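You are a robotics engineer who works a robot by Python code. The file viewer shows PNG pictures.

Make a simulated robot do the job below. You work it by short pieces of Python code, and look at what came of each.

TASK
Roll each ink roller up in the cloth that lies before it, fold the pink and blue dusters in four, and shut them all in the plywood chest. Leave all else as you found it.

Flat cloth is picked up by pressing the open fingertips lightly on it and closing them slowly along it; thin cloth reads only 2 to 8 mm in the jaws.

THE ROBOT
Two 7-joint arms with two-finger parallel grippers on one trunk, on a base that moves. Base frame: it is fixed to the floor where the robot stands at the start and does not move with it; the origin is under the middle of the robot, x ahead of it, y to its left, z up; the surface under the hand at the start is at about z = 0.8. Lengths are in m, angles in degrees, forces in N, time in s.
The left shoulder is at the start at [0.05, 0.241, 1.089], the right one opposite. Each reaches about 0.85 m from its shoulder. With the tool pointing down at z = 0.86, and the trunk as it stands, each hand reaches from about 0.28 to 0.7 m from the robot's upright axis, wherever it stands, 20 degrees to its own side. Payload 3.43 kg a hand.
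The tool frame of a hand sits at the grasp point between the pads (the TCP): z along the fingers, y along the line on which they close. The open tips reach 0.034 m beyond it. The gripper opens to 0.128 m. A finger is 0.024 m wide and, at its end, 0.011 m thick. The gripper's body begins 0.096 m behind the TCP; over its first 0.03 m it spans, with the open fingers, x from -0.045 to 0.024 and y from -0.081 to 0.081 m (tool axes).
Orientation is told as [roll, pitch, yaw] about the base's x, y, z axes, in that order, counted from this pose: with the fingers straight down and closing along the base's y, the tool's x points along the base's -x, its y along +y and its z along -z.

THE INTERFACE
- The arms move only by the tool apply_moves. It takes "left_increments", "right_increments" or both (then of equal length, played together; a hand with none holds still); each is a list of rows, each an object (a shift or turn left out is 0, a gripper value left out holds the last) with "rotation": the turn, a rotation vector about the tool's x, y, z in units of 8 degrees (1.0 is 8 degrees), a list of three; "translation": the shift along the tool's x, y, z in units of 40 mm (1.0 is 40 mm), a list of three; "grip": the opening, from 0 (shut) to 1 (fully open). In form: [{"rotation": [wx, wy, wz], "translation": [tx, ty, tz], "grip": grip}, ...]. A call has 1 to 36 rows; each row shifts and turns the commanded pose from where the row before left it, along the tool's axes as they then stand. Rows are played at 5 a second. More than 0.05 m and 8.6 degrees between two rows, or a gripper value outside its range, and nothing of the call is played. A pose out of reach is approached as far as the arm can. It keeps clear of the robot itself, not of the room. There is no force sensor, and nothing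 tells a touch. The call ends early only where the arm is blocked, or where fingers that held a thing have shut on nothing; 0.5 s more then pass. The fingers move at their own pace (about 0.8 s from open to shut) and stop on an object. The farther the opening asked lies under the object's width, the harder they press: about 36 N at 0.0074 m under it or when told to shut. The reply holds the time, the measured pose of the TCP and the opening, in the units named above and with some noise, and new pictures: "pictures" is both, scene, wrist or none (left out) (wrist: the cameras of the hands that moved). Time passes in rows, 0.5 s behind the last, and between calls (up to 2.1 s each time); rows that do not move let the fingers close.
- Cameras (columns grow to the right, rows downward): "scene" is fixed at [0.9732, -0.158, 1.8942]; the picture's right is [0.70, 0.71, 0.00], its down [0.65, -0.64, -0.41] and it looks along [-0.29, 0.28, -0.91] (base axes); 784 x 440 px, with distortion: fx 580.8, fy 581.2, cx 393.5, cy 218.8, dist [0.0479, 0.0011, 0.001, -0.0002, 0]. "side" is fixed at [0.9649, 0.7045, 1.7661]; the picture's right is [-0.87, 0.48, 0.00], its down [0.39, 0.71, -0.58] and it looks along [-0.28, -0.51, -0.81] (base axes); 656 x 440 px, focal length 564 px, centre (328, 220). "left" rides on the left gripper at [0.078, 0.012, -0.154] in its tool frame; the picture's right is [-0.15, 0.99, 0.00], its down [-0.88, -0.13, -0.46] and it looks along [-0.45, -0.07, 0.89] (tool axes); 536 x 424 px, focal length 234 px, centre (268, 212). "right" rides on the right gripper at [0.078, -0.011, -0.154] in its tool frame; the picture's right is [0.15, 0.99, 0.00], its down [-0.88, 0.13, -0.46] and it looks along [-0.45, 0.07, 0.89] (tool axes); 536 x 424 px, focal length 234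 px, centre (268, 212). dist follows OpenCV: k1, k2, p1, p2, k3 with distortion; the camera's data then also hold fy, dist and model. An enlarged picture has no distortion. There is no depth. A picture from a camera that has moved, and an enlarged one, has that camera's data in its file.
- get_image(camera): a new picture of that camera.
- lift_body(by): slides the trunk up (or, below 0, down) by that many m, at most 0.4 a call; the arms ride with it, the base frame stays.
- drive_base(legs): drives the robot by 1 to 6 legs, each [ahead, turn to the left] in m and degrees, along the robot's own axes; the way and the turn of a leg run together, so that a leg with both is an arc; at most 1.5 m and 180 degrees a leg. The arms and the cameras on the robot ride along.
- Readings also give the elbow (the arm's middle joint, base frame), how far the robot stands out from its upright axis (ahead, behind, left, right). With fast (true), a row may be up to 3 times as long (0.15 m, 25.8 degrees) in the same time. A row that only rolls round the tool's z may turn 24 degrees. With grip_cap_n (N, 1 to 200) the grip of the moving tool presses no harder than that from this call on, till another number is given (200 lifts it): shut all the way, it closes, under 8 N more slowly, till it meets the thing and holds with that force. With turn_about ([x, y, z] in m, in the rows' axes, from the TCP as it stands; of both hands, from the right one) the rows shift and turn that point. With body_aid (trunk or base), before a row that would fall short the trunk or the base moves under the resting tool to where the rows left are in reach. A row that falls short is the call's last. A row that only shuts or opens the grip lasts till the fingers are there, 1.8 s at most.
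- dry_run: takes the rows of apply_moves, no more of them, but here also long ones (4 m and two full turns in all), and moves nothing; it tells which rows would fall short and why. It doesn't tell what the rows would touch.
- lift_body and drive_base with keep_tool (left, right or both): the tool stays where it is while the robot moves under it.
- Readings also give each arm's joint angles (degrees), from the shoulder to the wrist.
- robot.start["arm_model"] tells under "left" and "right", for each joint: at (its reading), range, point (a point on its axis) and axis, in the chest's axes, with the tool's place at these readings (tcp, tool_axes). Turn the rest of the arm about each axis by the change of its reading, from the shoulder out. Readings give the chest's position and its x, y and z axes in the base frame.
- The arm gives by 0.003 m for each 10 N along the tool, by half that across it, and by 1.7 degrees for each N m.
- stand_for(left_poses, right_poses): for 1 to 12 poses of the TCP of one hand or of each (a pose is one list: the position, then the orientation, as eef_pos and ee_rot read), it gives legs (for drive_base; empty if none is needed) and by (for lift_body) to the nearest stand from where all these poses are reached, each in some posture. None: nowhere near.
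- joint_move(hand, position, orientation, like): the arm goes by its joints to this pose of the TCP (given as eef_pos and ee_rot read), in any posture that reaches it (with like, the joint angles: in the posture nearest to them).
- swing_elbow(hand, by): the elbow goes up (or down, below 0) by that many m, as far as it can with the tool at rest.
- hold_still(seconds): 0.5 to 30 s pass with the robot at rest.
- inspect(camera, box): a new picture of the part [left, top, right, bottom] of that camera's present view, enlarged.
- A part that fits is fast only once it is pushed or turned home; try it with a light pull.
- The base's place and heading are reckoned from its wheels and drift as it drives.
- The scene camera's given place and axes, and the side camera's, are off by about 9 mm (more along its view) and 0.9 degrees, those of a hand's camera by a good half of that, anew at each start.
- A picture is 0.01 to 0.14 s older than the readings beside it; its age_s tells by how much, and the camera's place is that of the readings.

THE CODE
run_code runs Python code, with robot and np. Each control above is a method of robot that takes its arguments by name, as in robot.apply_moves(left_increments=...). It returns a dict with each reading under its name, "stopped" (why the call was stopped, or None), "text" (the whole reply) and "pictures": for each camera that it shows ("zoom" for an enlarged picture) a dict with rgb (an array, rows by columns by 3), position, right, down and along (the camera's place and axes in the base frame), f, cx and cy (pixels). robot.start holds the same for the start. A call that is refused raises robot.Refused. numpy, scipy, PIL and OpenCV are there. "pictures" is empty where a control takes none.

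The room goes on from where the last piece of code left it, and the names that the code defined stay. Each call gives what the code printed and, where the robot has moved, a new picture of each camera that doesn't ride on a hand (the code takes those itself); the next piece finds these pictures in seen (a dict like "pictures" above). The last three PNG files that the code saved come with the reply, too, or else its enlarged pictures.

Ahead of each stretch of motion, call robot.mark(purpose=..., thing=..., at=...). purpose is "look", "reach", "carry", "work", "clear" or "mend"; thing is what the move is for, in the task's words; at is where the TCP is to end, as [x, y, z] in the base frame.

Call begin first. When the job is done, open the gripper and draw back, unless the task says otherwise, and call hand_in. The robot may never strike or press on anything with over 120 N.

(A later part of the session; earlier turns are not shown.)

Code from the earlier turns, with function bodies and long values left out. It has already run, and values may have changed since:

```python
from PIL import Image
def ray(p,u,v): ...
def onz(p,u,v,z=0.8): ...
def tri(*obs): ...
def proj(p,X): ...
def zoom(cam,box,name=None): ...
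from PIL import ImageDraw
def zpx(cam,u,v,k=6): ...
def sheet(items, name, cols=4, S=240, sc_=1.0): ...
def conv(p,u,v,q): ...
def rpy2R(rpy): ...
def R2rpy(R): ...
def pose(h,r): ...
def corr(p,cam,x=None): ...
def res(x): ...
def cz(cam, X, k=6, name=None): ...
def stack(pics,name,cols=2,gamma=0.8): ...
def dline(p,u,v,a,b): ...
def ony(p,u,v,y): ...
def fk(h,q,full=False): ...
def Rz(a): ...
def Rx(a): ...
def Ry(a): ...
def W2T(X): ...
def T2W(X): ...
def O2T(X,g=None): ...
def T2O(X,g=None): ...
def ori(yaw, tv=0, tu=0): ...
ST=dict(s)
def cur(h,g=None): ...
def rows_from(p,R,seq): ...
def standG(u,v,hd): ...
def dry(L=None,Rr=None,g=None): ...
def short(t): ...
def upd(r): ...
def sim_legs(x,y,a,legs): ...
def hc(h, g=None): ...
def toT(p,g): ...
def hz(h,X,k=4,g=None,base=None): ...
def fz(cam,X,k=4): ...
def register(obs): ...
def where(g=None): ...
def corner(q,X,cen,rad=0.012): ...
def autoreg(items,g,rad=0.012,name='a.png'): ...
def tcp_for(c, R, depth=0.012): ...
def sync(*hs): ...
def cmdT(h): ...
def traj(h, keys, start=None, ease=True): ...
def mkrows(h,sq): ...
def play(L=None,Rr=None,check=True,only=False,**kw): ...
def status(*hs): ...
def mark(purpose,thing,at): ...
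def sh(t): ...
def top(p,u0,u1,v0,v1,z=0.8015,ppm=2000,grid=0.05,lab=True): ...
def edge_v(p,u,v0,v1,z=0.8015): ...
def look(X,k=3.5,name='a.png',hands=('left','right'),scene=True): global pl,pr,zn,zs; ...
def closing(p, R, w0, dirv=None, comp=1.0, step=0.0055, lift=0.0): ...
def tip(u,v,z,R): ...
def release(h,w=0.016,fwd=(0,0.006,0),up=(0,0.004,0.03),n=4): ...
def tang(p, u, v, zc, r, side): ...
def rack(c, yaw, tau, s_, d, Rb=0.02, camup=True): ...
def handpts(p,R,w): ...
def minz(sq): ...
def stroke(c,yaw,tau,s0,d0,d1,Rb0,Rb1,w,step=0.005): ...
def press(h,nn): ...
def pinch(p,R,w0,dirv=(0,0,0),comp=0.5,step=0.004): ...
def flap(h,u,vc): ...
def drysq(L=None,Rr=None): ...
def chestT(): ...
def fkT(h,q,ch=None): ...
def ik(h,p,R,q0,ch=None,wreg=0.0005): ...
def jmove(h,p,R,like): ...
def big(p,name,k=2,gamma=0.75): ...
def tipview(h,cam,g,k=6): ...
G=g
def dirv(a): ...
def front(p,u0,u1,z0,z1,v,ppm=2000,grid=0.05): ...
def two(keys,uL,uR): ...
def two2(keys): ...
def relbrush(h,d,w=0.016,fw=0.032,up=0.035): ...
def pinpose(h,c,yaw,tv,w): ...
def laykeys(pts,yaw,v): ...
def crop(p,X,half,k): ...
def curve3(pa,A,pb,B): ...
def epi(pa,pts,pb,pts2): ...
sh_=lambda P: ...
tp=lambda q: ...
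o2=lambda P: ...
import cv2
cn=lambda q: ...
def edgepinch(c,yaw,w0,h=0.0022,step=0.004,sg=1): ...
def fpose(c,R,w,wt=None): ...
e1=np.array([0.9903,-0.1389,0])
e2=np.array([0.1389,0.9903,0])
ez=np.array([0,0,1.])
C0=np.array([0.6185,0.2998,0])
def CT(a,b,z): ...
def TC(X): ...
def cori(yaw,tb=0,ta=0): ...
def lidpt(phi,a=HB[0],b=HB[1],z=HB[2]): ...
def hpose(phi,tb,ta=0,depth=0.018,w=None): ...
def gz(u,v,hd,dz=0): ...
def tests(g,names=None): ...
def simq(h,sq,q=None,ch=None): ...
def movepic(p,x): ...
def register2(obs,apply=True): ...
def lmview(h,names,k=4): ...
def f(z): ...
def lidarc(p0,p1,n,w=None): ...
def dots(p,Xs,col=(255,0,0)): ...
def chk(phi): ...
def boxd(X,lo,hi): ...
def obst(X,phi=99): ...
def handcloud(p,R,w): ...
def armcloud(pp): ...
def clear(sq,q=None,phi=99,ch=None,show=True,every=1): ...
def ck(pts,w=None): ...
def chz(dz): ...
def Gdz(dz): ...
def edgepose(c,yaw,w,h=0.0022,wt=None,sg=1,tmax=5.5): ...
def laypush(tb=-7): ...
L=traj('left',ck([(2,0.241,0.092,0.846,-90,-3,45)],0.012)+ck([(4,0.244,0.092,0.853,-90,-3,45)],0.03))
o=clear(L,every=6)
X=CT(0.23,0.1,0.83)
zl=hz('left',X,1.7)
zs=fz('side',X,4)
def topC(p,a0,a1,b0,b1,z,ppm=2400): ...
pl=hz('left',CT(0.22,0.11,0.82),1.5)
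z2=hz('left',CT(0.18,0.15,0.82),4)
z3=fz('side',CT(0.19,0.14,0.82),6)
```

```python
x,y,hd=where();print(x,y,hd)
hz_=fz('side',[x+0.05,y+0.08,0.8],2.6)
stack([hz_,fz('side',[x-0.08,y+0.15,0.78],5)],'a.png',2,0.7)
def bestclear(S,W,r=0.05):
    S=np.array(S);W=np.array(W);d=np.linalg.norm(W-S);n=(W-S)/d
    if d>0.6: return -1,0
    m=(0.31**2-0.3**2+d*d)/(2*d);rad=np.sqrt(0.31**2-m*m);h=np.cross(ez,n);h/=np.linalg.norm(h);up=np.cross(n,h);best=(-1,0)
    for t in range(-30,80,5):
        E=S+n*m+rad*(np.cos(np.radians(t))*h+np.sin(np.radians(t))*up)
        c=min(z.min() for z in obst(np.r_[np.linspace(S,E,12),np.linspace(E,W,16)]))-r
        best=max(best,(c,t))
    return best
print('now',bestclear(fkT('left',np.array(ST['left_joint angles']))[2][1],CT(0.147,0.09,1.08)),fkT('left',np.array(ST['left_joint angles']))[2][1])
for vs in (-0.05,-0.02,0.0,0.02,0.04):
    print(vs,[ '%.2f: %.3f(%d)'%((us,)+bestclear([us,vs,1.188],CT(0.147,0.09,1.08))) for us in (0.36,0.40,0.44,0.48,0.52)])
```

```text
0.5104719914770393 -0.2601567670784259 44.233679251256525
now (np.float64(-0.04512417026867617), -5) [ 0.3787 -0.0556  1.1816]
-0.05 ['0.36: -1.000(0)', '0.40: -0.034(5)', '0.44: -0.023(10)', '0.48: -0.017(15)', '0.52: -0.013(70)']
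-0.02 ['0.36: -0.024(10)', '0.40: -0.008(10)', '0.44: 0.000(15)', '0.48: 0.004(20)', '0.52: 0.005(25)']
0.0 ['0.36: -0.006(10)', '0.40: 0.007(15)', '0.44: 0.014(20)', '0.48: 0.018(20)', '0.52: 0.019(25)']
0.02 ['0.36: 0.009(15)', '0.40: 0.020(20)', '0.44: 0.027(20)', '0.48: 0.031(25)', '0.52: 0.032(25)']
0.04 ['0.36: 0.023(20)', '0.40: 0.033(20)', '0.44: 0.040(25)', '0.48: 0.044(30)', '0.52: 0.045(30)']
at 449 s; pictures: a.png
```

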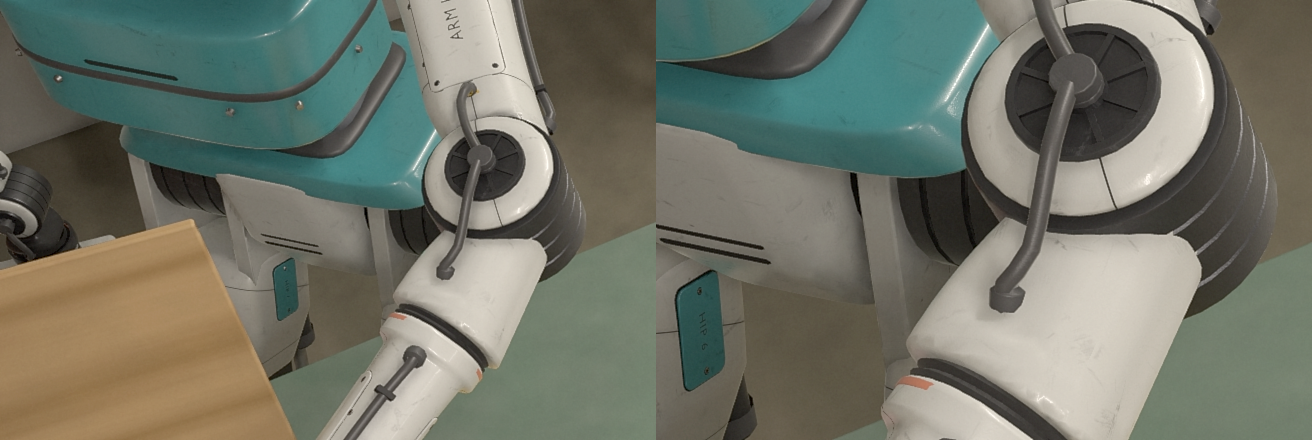

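```python
L=traj('left',ck([(3,0.225,0.095,0.875,-90,-3,41),(6,0.15,0.105,0.925,-90,-2,20)],0.038))
o=clear(L,every=9);qe=o[-1][4]
def chturn(t,fw=0,dz=0):
    o_,A=chestT();x,y,hd=where();X=sim_legs(x,y,hd,[(fw,t)]);c=np.array([x,y,0])
    return np.array([X[0],X[1],dz])+Rz(t)@(o_-c),Rz(t)@A
q=qe
for t in np.linspace(-2,-24,12):
    oo=clear([L[-1]],q,ch=chturn(t,0.01*t/-24),show=False)[0];q=oo[4]
    if t in(-8,-16,-24): print(t,np.round(oo[:4],3),q.round(),oo[5].round(2))
ch=chturn(-24,0.01)
c0=CT(0.1975,0.095,0.811)
def edgeC(c,w,h,wt=None,tb=-2,tmin=0,tmax=7):
    t=min(tmax,max(tmin,np.degrees(np.arctan(h/(w+0.011)))));R=cori(-90,tb,t)
    return np.array(c)-R@np.array([0,(w/2+0.0055),0.034]),R,(w if wt is None else wt)
seq=traj('left',[(8,*edgeC(c0,0.038,0.0035))],start=L[-1])+[edgeC(c0,w,0.0035) for w in (0.03,0.02,0.008)]
seq+=traj('left',ck([(5,0.215,0.095,0.86,-90,-2,18),(5,0.275,0.095,0.895,-90,-2,35),(6,0.235,0.1,0.835,-90,-2,22)]),start=seq[-1])
oo=clear(seq,q,ch=ch,every=3)
```

```text
8 arm 0.045 hand-lid 0.082 hand-wall 0.083 ik 0.0 [  96.   38. -104.   56.  114.  -70. -129.] [0.44 0.25 1.2 ]
MIN arm 0.027 hand-lid 0.056 hand-wall 0.043
-8.0 [0.056 0.082 0.083 0.   ] [  99.   55. -106.   70.  111.  -68. -124.] [0.42 0.27 1.21]
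-16.0 [0.062 0.082 0.083 0.   ] [ 103.   70. -108.   80.  107.  -68. -121.] [0.42 0.29 1.2 ]
-24.0 [0.063 0.082 0.083 0.   ] [ 106.   86. -107.   87.  103.  -71. -119.] [0.41 0.29 1.19]
2 arm 0.049 hand-lid 0.073 hand-wall 0.068 ik 0.0 [ 102.   80. -110.   84.  101.  -69. -117.] [0.44 0.29 1.19]
5 arm 0.031 hand-lid 0.060 hand-wall 0.051 ik 0.0 [  96.   70. -114.   78.  101.  -67. -114.] [0.5  0.3  1.19]
8 arm 0.021 hand-lid 0.056 hand-wall 0.043 ik 0.0 [  93.   66. -115.   74.  101.  -66. -114.] [0.52 0.29 1.18]
11 arm 0.023 hand-lid 0.057 hand-wall 0.044 ik 0.0 [  93.   67. -114.   75.  102.  -64. -114.] [0.51 0.29 1.18]
14 arm 0.031 hand-lid 0.061 hand-wall 0.058 ik 0.0 [  96.   71. -111.   79.  103.  -62. -115.] [0.49 0.3  1.19]
17 arm 0.035 hand-lid 0.064 hand-wall 0.065 ik 0.0 [  96.   73. -109.   81.  107.  -56. -117.] [0.48 0.3  1.19]
20 arm 0.036 hand-lid 0.064 hand-wall 0.032 ik 0.0 [  93.   75. -106.   82.  113.  -47. -122.] [0.47 0.3  1.18]
23 arm 0.033 hand-lid 0.064 hand-wall 0.050 ik 0.0 [  93.   72. -109.   79.  109.  -52. -120.] [0.49 0.3  1.18]
26 arm 0.031 hand-lid 0.062 hand-wall 0.051 ik 0.0 [  92.   70. -110.   77.  108.  -53. -120.] [0.5  0.3  1.18]
MIN arm 0.020 hand-lid 0.056 hand-wall 0.032
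at 449 s; pictures: none, as the robot has not moved
```

```python
import inspect
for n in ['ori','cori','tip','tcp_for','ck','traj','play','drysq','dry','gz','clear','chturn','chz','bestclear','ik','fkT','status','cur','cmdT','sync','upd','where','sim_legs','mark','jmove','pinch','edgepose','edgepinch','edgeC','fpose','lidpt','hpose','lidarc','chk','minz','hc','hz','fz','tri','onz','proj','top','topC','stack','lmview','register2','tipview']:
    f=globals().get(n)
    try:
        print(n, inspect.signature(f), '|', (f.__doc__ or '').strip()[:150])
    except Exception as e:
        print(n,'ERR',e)
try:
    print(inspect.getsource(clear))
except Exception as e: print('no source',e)
status()
```

```text
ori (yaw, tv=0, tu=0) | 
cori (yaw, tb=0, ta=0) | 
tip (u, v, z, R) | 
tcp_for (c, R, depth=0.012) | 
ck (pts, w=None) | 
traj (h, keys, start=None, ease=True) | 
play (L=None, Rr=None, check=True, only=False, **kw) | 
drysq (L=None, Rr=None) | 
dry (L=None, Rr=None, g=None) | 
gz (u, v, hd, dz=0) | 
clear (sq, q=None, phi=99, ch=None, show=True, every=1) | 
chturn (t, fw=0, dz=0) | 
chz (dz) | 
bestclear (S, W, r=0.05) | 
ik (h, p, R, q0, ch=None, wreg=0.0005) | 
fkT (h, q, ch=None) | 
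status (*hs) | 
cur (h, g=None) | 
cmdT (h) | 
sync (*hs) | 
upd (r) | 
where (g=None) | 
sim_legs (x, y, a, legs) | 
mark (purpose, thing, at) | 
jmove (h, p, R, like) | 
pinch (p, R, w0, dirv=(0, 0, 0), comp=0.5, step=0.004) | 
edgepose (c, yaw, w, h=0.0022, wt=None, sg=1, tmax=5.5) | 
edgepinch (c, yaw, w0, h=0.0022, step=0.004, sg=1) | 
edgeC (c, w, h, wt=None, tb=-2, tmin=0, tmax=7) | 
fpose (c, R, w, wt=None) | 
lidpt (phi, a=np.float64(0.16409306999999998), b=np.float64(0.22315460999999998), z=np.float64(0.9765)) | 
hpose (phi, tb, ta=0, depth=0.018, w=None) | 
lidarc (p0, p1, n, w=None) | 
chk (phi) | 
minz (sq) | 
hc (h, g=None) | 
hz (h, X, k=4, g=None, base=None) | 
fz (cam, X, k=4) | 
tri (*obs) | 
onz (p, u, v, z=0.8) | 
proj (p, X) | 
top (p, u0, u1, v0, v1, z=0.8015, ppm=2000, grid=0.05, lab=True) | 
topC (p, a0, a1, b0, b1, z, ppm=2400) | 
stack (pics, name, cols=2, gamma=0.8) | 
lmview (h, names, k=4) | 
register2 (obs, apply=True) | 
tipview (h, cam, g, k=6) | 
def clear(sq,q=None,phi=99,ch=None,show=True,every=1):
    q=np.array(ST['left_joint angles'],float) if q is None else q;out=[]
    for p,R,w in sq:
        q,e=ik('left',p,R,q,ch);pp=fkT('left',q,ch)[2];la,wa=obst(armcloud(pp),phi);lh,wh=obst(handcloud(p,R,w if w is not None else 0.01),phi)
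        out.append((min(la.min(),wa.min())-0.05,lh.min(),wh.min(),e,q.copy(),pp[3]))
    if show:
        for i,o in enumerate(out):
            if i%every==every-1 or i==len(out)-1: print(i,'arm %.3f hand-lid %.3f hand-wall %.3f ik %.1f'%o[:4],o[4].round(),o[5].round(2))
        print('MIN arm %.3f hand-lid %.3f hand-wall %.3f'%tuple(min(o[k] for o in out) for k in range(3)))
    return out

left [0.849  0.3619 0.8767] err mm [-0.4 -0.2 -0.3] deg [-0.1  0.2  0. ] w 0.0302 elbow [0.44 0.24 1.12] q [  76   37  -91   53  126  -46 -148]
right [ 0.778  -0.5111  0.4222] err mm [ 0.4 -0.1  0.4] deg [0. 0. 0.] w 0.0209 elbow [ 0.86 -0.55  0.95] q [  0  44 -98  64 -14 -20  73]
at 449 s; pictures: none, as the robot has not moved
```

```python
from PIL import Image
ps=robot.get_image(camera='scene')['pictures']['scene']; pd_=robot.get_image(camera='side')['pictures']['side']; pl=robot.get_image(camera='left')['pictures']['left']
Image.fromarray(ps['rgb']).resize((1568,880)).save('a_scene.png'); Image.fromarray(pd_['rgb']).resize((1312,880)).save('a_side.png'); Image.fromarray(pl['rgb']).resize((1072,848)).save('a_left.png')
```

```text
at 449 s; pictures: a_scene.png, a_side.png, a_left.png
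```

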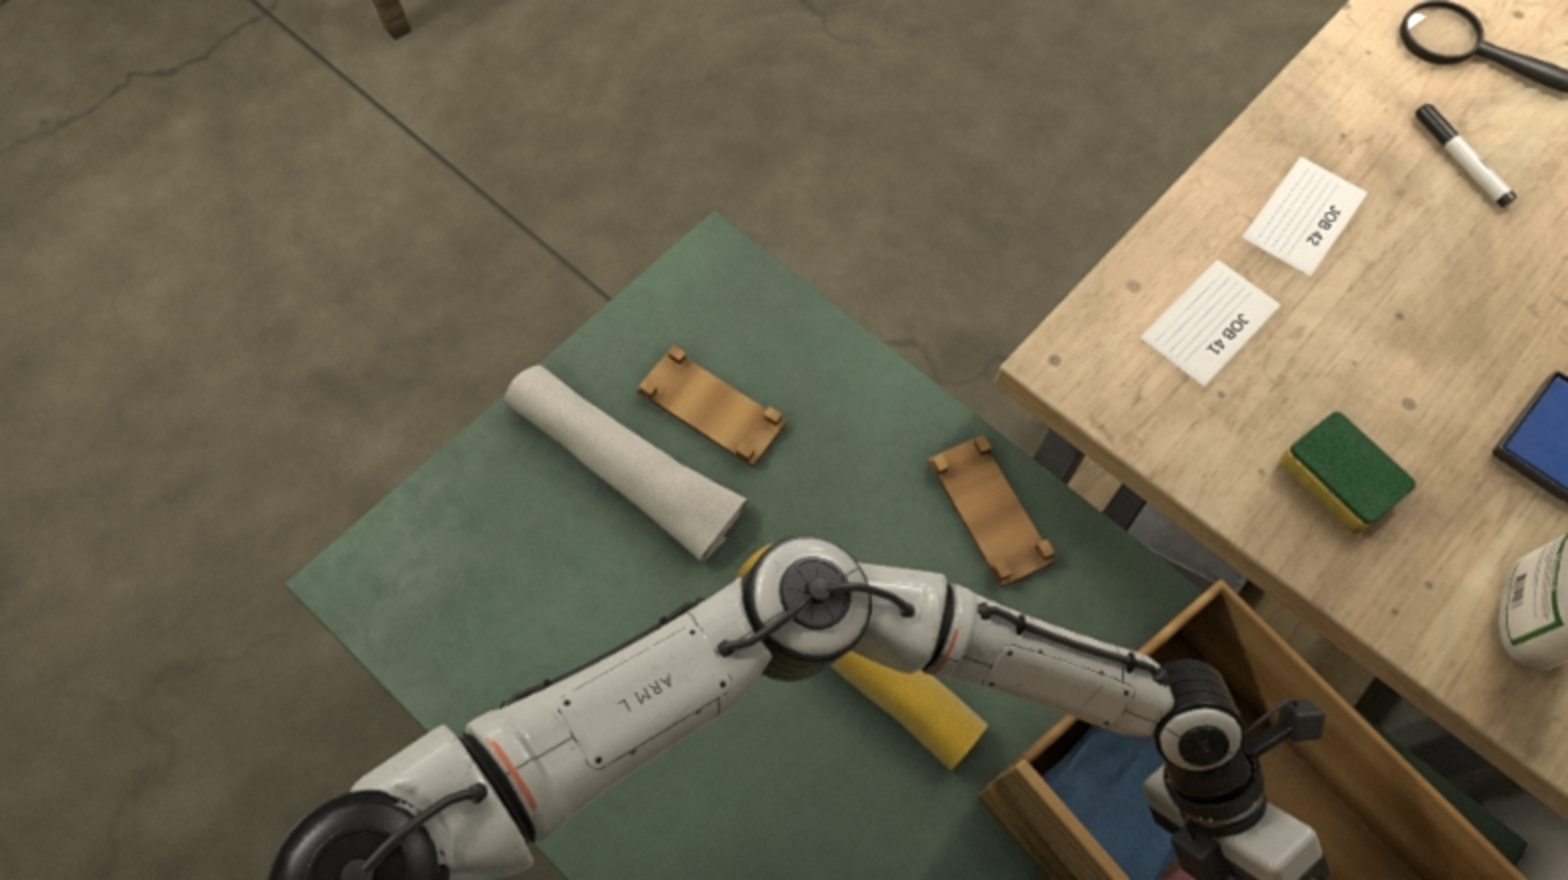

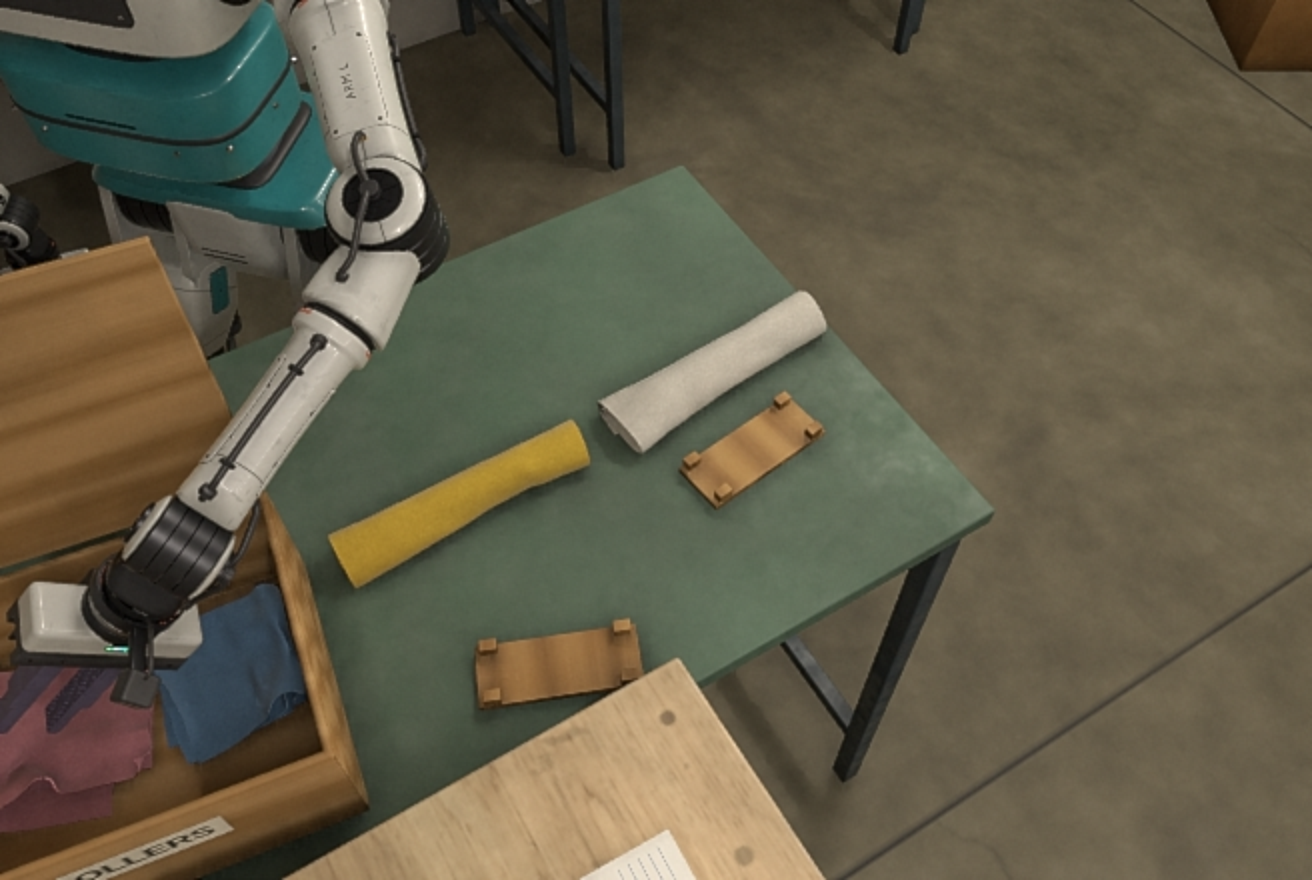

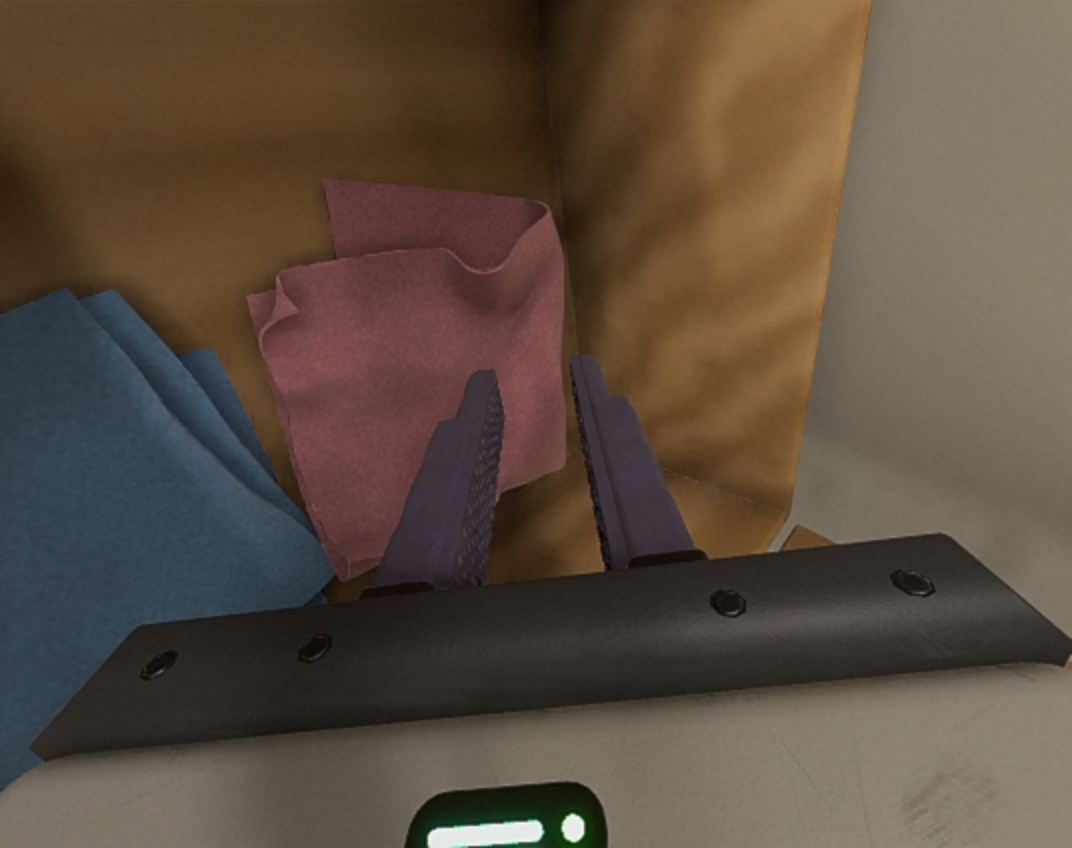

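```python
L=traj('left',ck([(3,0.225,0.095,0.875,-90,-3,41),(6,0.15,0.105,0.925,-90,-2,20)],0.038))
o=clear(L)
```

```text
0 arm 0.027 hand-lid 0.056 hand-wall 0.043 ik 0.0 [  77.   38.  -92.   53.  126.  -47. -147.] [0.44 0.24 1.12]
1 arm 0.031 hand-lid 0.059 hand-wall 0.047 ik 0.0 [  79.   38.  -93.   55.  125.  -48. -145.] [0.43 0.25 1.13]
2 arm 0.035 hand-lid 0.062 hand-wall 0.046 ik 0.0 [  81.   39.  -94.   56.  124.  -50. -142.] [0.43 0.25 1.14]
3 arm 0.039 hand-lid 0.065 hand-wall 0.049 ik 0.0 [  84.   40.  -96.   57.  122.  -52. -140.] [0.43 0.25 1.15]
4 arm 0.042 hand-lid 0.069 hand-wall 0.055 ik 0.0 [  87.   40.  -98.   58.  120.  -55. -136.] [0.43 0.25 1.17]
5 arm 0.044 hand-lid 0.073 hand-wall 0.058 ik 0.0 [  90.   40. -100.   58.  118.  -60. -133.] [0.43 0.25 1.18]
6 arm 0.045 hand-lid 0.077 hand-wall 0.069 ik 0.0 [  93.   39. -102.   57.  116.  -64. -131.] [0.43 0.25 1.19]
7 arm 0.045 hand-lid 0.080 hand-wall 0.081 ik 0.0 [  95.   39. -103.   57.  115.  -67. -130.] [0.43 0.25 1.2 ]
8 arm 0.045 hand-lid 0.082 hand-wall 0.083 ik 0.0 [  96.   38. -104.   56.  114.  -70. -129.] [0.44 0.25 1.2 ]
MIN arm 0.027 hand-lid 0.056 hand-wall 0.043
at 449 s; pictures: none, as the robot has not moved
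```

```python
mark('mend','pink duster',L[-1][0])
r=play(L)
print(where())
Lk=[L[-1]]*1
q=np.array(ST['left_joint angles'],float)
for t in np.linspace(0,-24,7)[1:]:
    o=clear([L[-1]],q=q,ch=chturn(t,0.01*t/-24),show=False)[0];q=o[4];print(round(t),'arm %.3f'%o[0],'ik %.1f'%o[3],q.round(),o[5].round(2))
```

```text
left [0.7704 0.3852 0.9564] err mm [ 0.1 -0.5 -0.5] deg [-0.1 -0.1 -0.1] w 0.0382 elbow [0.44 0.25 1.2 ] q [  96   38 -104   56  114  -70 -129]
[ 0.5105 -0.2602 44.2337]
-4 arm 0.051 ik 0.0 [  97.   47. -105.   63.  112.  -68. -126.] [0.43 0.26 1.21]
-8 arm 0.056 ik 0.0 [  99.   55. -106.   70.  110.  -68. -124.] [0.42 0.27 1.21]
-12 arm 0.060 ik 0.0 [ 100.   62. -106.   75.  109.  -68. -122.] [0.42 0.28 1.21]
-16 arm 0.062 ik 0.0 [ 102.   70. -107.   80.  107.  -68. -121.] [0.42 0.29 1.2 ]
-20 arm 0.063 ik 0.0 [ 103.   78. -107.   84.  105.  -70. -120.] [0.42 0.29 1.2 ]
-24 arm 0.063 ik 0.0 [ 104.   86. -106.   87.  103.  -71. -119.] [0.41 0.29 1.19]
at 452 s; pictures: scene, side
```

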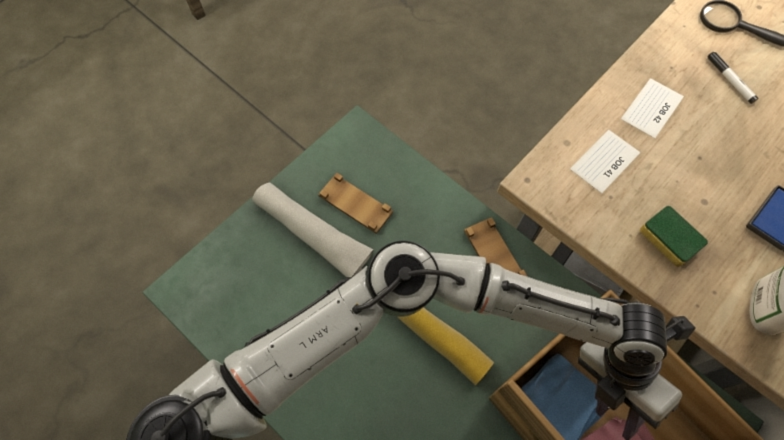

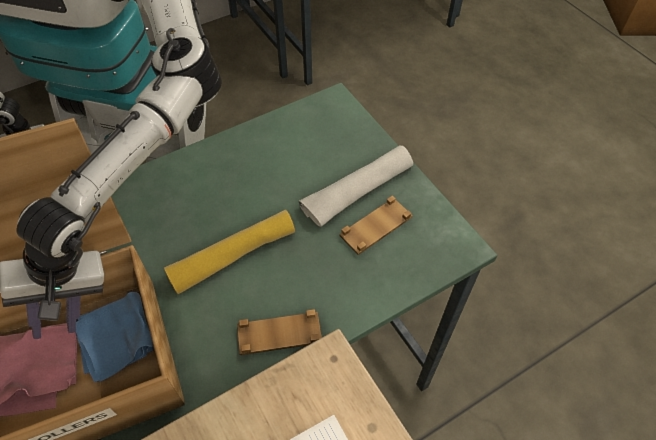

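```python
pref=hc('left')
pts=[CT(0.3195,0.2485,0.81),CT(0.01,0.2485,0.81),CT(0.3195,0.01,0.81),CT(0.01,0.01,0.81),CT(0.3195,0.2485,0.9325),CT(0.3195,0.01,0.9325),CT(0.01,0.2485,0.9325)]
im=dots(pref,pts)
Image.fromarray(im['rgb'] if isinstance(im,dict) else np.array(im)).resize((1072,848)).save('a_left.png')
t=topC(pref,0.0,0.33,0.0,0.26,0.814,3000);stack([t],'a_top.png',1,0.7)
```

```text
at 452 s; pictures: a_left.png, a_top.png
```

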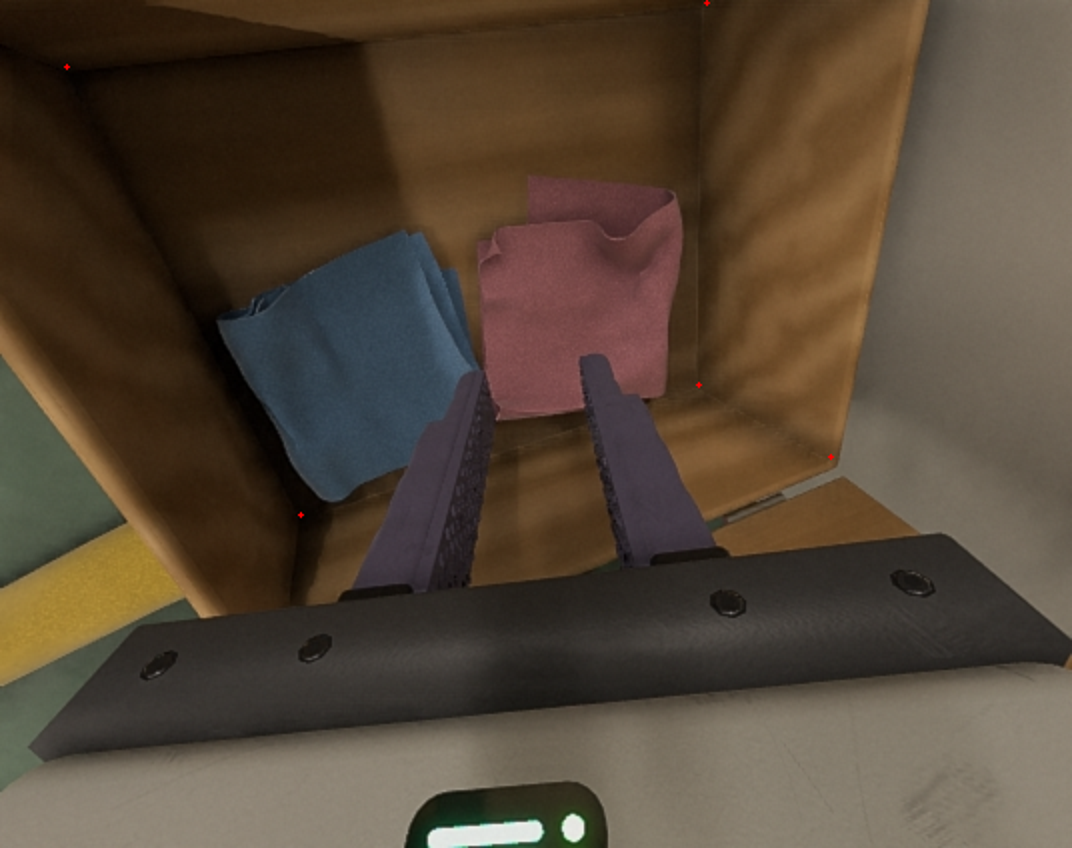

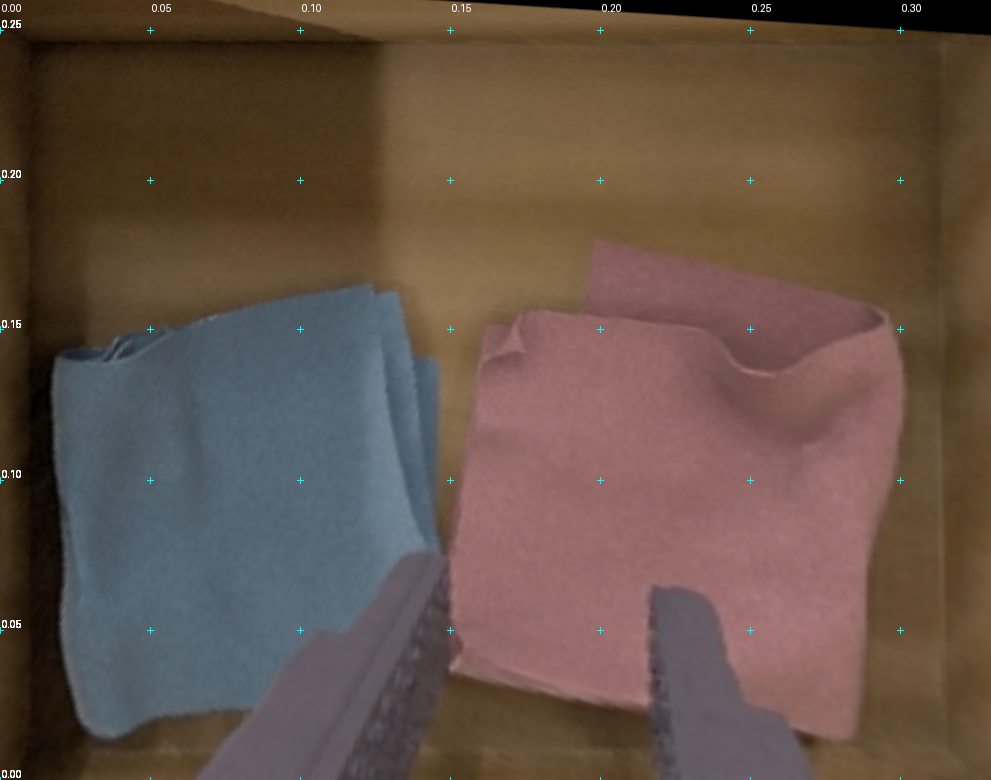

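```python
mark('mend','pink duster',cmdT('left')[0])
r=upd(robot.drive_base(legs=[[0.01,-24]],keep_tool='left'))
print(r['text'][:900])
sync('left','right');status();print(where())
p1=hc('left')
im=dots(p1,pts);Image.fromarray(im['rgb']).resize((1072,848)).save('a_left.png')
t=topC(p1,0.0,0.33,0.0,0.26,0.814,3000);stack([t],'a_top.png',1,0.7)
```

```text
clock: 456.1
left_eef_pos: [1.1381, 0.1441, 0.9565]
left_ee_rot: [19.9, -1.8, -97.3]
left_width: 0.0382
left_joint angles: [104.6, 85.8, -106.5, 87.7, 102.3, -71.4, -119.3]
left_elbow: [0.785, 0.038, 1.187]
right_eef_pos: [1.0561, -0.836, 0.4224]
right_ee_rot: [0.4, -0.1, 57.6]
right_width: 0.0209
right_joint angles: [0.0, 44.4, -96.8, 63.7, -13.8, -19.6, 72.2]
right_elbow: [1.115, -0.899, 0.947]
trunk travel left (down, up): [-0.354, 0.047]
robot x, y, heading: [0.9046, -0.5026, 22.1]
stands out: [0.5, 0.28, 0.63, 0.51]
chest position: [0.9052, -0.505, 1.1823]
chest axes: [[0.9273, 0.3743, 0.0001], [-0.3743, 0.9273, 0.0], [-0.0001, 0.0, 1.0]]
left [0.784  0.3799 0.9565] err mm [0. 0. 0.] deg [0. 0. 0.] w 0.0382 elbow [0.43 0.29 1.19] q [ 105   86 -106   88  102  -71 -119]
right [ 0.6548 -0.5951  0.4224] err mm [0. 0. 0.] deg [0. 0. 0.] w 0.0209 elbow [ 0.71 -0.66  0.95] q [  0  44 -97  64 -14 -20  72]
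[ 0.5195 -0.2548 19.3337]
at 456 s; pictures: scene, side, a_left.png, a_top.png
```

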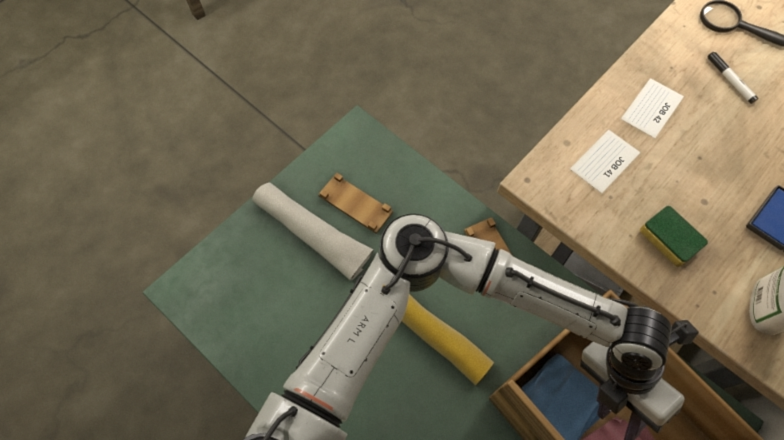

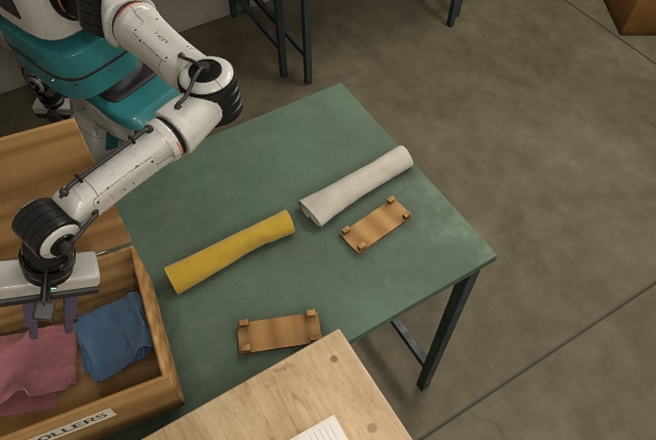

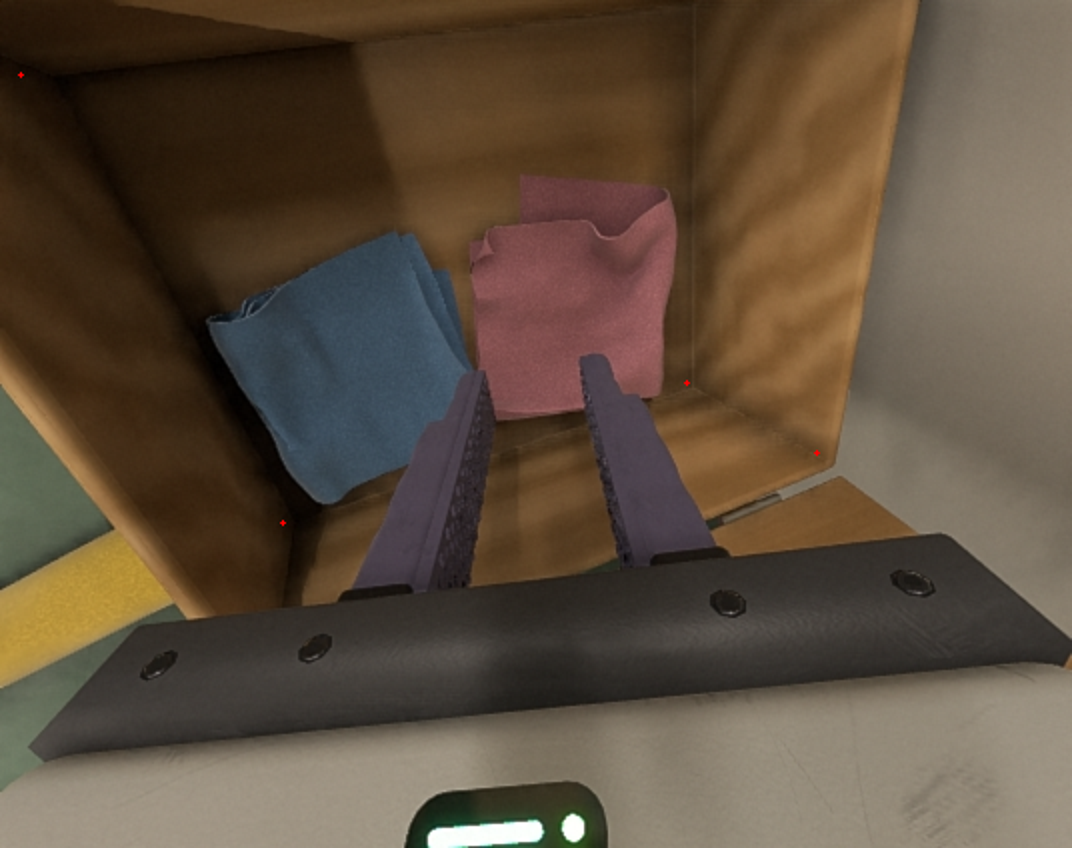

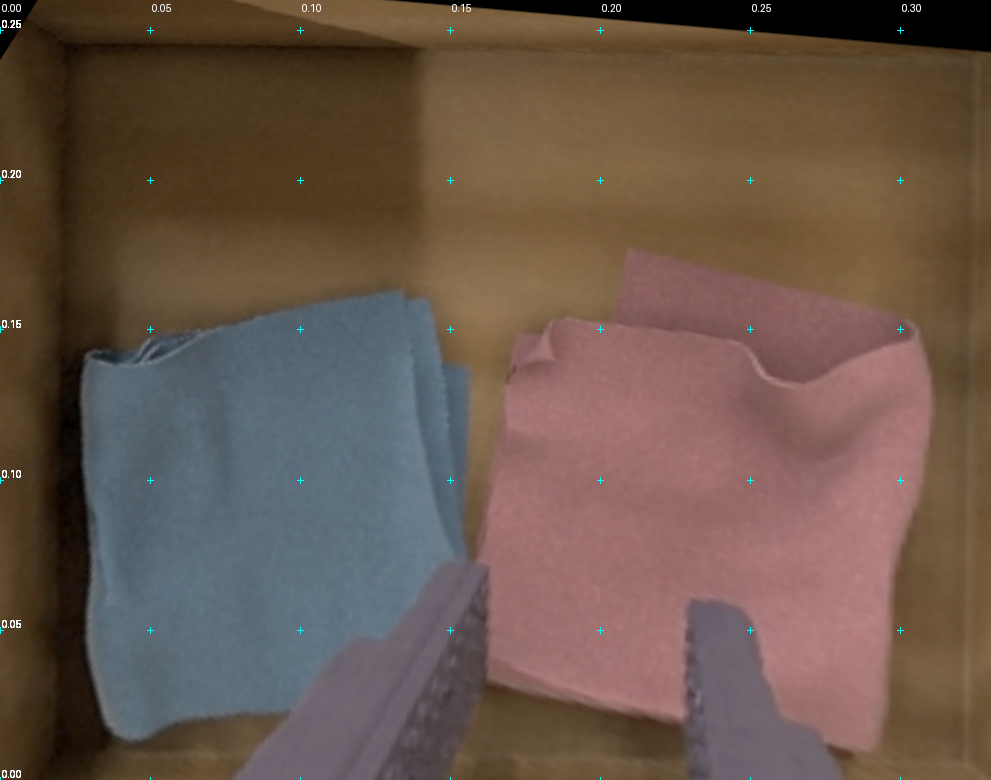

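```python
from scipy.optimize import minimize
def sampleP(p,X):
    uv=(proj(p,X)-0.5).astype(np.float32);im=cv2.GaussianBlur(p['rgb'].astype(np.float32),(0,0),1.0)
    return cv2.remap(im,uv[None,:,0].copy(),uv[None,:,1].copy(),cv2.INTER_LINEAR)[0]
def photoreg(pa,pb,X,x0=(0,0,0)):
    def ch(c): s=c.sum(1,keepdims=True)+10;return np.c_[c[:,:3]/s,np.log(s)*0.1]
    A=ch(sampleP(pa,X));c=X.mean(0)
    def conv(y):
        t=c-Rz(y[0])@c;return [y[0],t[0]+y[1]/1000,t[1]+y[2]/1000]
    def f(y):
        B=ch(sampleP(movepic(pb,conv(y)),X));d=A-B;d-=d.mean(0);return (d**2).mean()*1e4
    so=minimize(f,x0,method='Powell');print(so.x,so.fun,f([0,0,0]));return conv(so.x)
A_,B_=np.meshgrid(np.arange(0.01,0.31,0.002),np.arange(0.075,0.2,0.002));X=np.array([CT(a,b,0.814) for a,b in zip(A_.ravel(),B_.ravel())])
x=photoreg(pref,p1,X,(0,-10,4))
g=dict(a=G['a']+x[0],t=Rz(x[0])@G['t']+[x[1],x[2],0]);print(where(),where(g))
G.update(g)
p1=hc('left');t=topC(p1,0.0,0.33,0.0,0.26,0.814,3000);stack([t],'a_top.png',1,0.7)
q,im,C=tipview('left','side',G,6);im.save('a_tip.png');status('left')
```

```text
[ 0.7766 -9.4608  3.7381] 0.5015215 14.297044
[ 0.5195 -0.2548 19.3337] [ 0.5192 -0.2547 20.1103]
left [0.775  0.3835 0.9565] err mm [0. 0. 0.] deg [0. 0. 0.] w 0.0382 elbow [0.42 0.29 1.19] q [ 105   86 -106   88  102  -71 -119]
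at 456 s; pictures: a_top.png, a_tip.png
```

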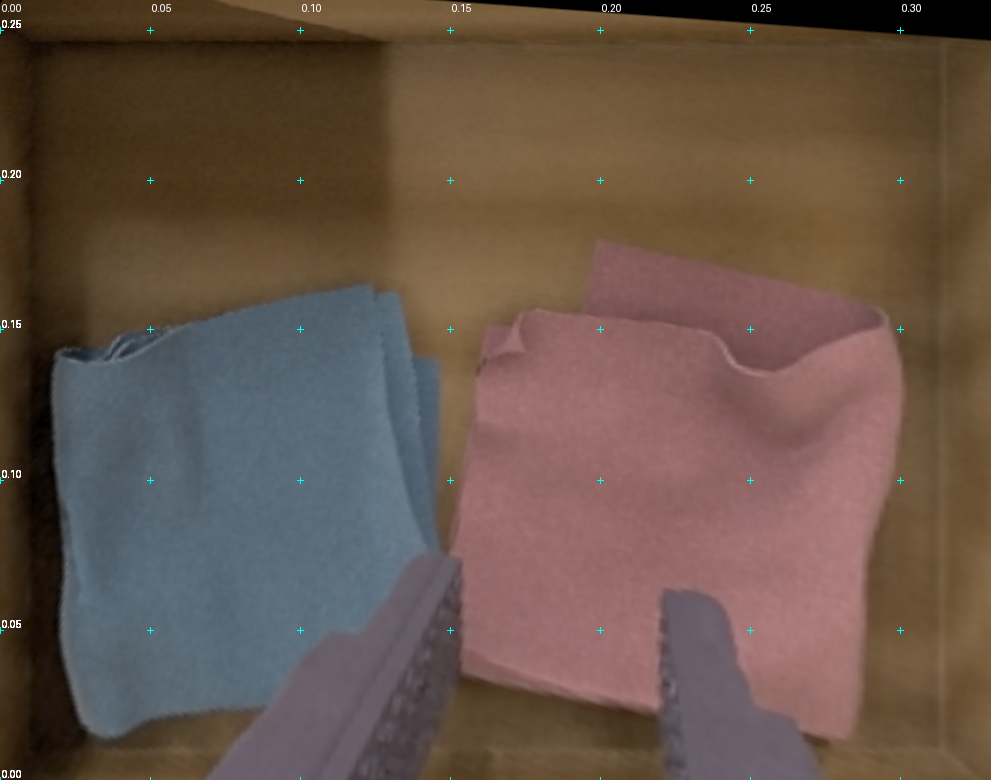

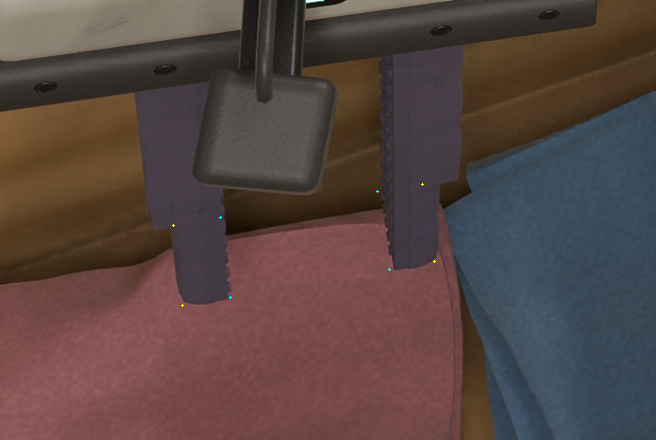

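```python
for k in ['c0','w0','cB','cP','hB','hP','FZ','zf']:
    if k in globals(): print(k,globals()[k])
z1=hz('left',CT(0.155,0.115,0.812),4);z2=fz('side',CT(0.155,0.115,0.812),6)
a=topC(z1,0.11,0.23,0.06,0.19,0.812,6000);b=topC(z2,0.11,0.23,0.06,0.19,0.812,6000)
stack([a,b],'a.png',2,0.7)
```

```text
c0 [0.8273 0.3664 0.811 ]
w0 0.042
at 456 s; pictures: a.png
```

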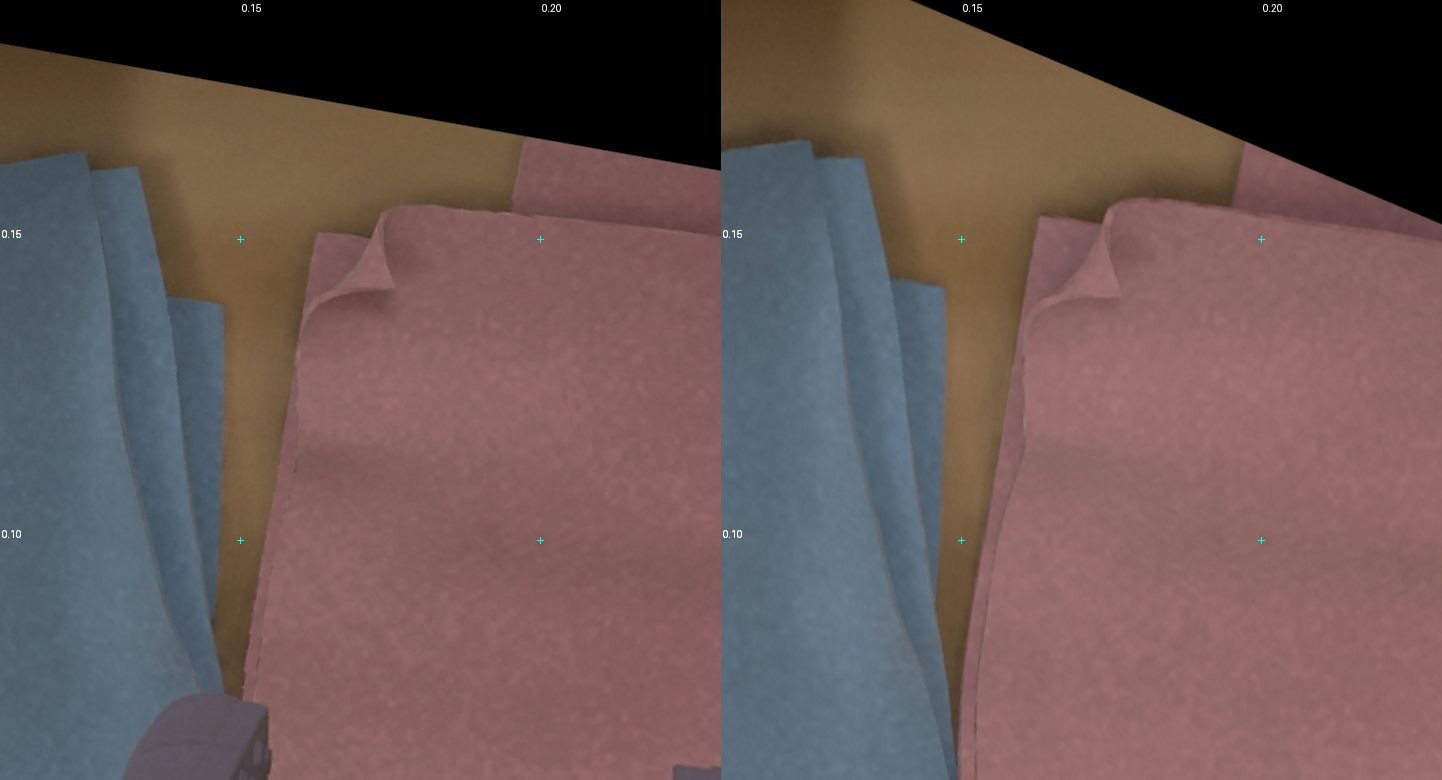

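```python
def eP(c,w,t,wt=None,tb=-2,psi=-3):
    R=Rz(psi)@cori(-90,tb,t);return np.array(c)-R@np.array([0,(w/2+0.0055),0.034]),R,(w if wt is None else wt)
w0=0.0382
cH=CT(0.2025,0.1075,0.824)
ph,Rh,_=eP(cH,w0,4.5)
print('outer tip', TC(ph+Rh@[0,-(w0/2+0.011),0.034]),TC(ph+Rh@[0,-(w0/2),0.034]))
Ld=traj('left',[(9,ph,Rh,w0)])
o=clear(Ld,every=2)
print(drysq(Ld))
c0=CT(0.2035,0.1075,0.811)
S=[eP(c0,w0,4.5),eP(c0,0.02,6),eP(c0+[0,0,0.002],0.006,2)]
o2=clear(S,q=o[-1][4])
def ckp(pts,w=None): return [(n,tip(*CT(a,b,z),Rz(ps)@cori(-90,tb,ta)),Rz(ps)@cori(-90,tb,ta),w) for n,a,b,z,ps,tb,ta in pts]
K=ckp([(4,0.205,0.108,0.85,-3,-2,10),(4,0.245,0.108,0.885,-6,-2,25),(4,0.29,0.10,0.892,-9,-3,36),(5,0.262,0.112,0.865,-9,-3,28),(5,0.228,0.122,0.832,-9,-2,16)],0)
Lp=traj('left',K,start=S[-1]);o3=clear(Lp,q=o2[-1][4],every=2)
```

```text
outer tip [0.148  0.1104 0.8197] [0.159  0.1098 0.8206]
1 arm 0.056 hand-lid 0.079 hand-wall 0.081 ik 0.0 [ 103.   83. -108.   86.  102.  -71. -119.] [0.43 0.29 1.19]
3 arm 0.048 hand-lid 0.077 hand-wall 0.072 ik 0.0 [ 100.   78. -110.   82.  102.  -70. -119.] [0.46 0.3  1.19]
5 arm 0.038 hand-lid 0.075 hand-wall 0.070 ik 0.0 [  97.   72. -112.   77.  102.  -69. -119.] [0.49 0.3  1.19]
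7 arm 0.027 hand-lid 0.072 hand-wall 0.062 ik 0.0 [  94.   68. -113.   72.  102.  -69. -119.] [0.52 0.3  1.18]
8 arm 0.023 hand-lid 0.071 hand-wall 0.060 ik 0.0 [  93.   66. -113.   71.  102.  -69. -119.] [0.52 0.29 1.18]
MIN arm 0.023 hand-lid 0.071 hand-wall 0.060
every row is in reach
0 arm 0.020 hand-lid 0.070 hand-wall 0.051 ik 0.0 [  92.   65. -113.   70.  103.  -67. -120.] [0.53 0.29 1.18]
1 arm 0.019 hand-lid 0.069 hand-wall 0.050 ik 0.0 [  91.   65. -113.   70.  103.  -66. -120.] [0.53 0.29 1.18]
2 arm 0.004 hand-lid 0.069 hand-wall 0.048 ik 0.0 [  92.   61. -113.   66.  103.  -70. -119.] [0.55 0.29 1.18]
MIN arm 0.004 hand-lid 0.069 hand-wall 0.048
1 arm 0.014 hand-lid 0.072 hand-wall 0.059 ik 0.0 [  93.   63. -112.   68.  103.  -69. -119.] [0.54 0.29 1.18]
3 arm 0.026 hand-lid 0.076 hand-wall 0.072 ik 0.0 [  95.   67. -111.   72.  104.  -68. -120.] [0.52 0.3  1.19]
5 arm 0.036 hand-lid 0.080 hand-wall 0.084 ik 0.0 [  96.   70. -108.   74.  107.  -65. -124.] [0.5  0.3  1.19]
7 arm 0.042 hand-lid 0.084 hand-wall 0.063 ik 0.0 [  94.   72. -106.   74.  112.  -60. -129.] [0.49 0.3  1.19]
9 arm 0.039 hand-lid 0.085 hand-wall 0.036 ik 0.0 [  91.   70. -104.   71.  118.  -56. -136.] [0.5  0.3  1.18]
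11 arm 0.037 hand-lid 0.084 hand-wall 0.018 ik 0.0 [  88.   70. -102.   69.  124.  -53. -142.] [0.5  0.3  1.17]
13 arm 0.034 hand-lid 0.086 hand-wall 0.026 ik 0.0 [  89.   69. -103.   68.  122.  -55. -140.] [0.51 0.3  1.18]
15 arm 0.035 hand-lid 0.089 hand-wall 0.039 ik 0.0 [  89.   68. -104.   67.  121.  -57. -140.] [0.51 0.3  1.18]
17 arm 0.032 hand-lid 0.091 hand-wall 0.053 ik 0.0 [  89.   67. -106.   66.  118.  -59. -139.] [0.52 0.3  1.18]
19 arm 0.025 hand-lid 0.090 hand-wall 0.056 ik 0.0 [  90.   66. -108.   64.  114.  -61. -136.] [0.53 0.29 1.18]
21 arm 0.021 hand-lid 0.089 hand-wall 0.052 ik 0.0 [  90.   64. -109.   64.  112.  -62. -134.] [0.53 0.29 1.18]
MIN arm 0.008 hand-lid 0.070 hand-wall 0.018
at 456 s; pictures: scene, side
```

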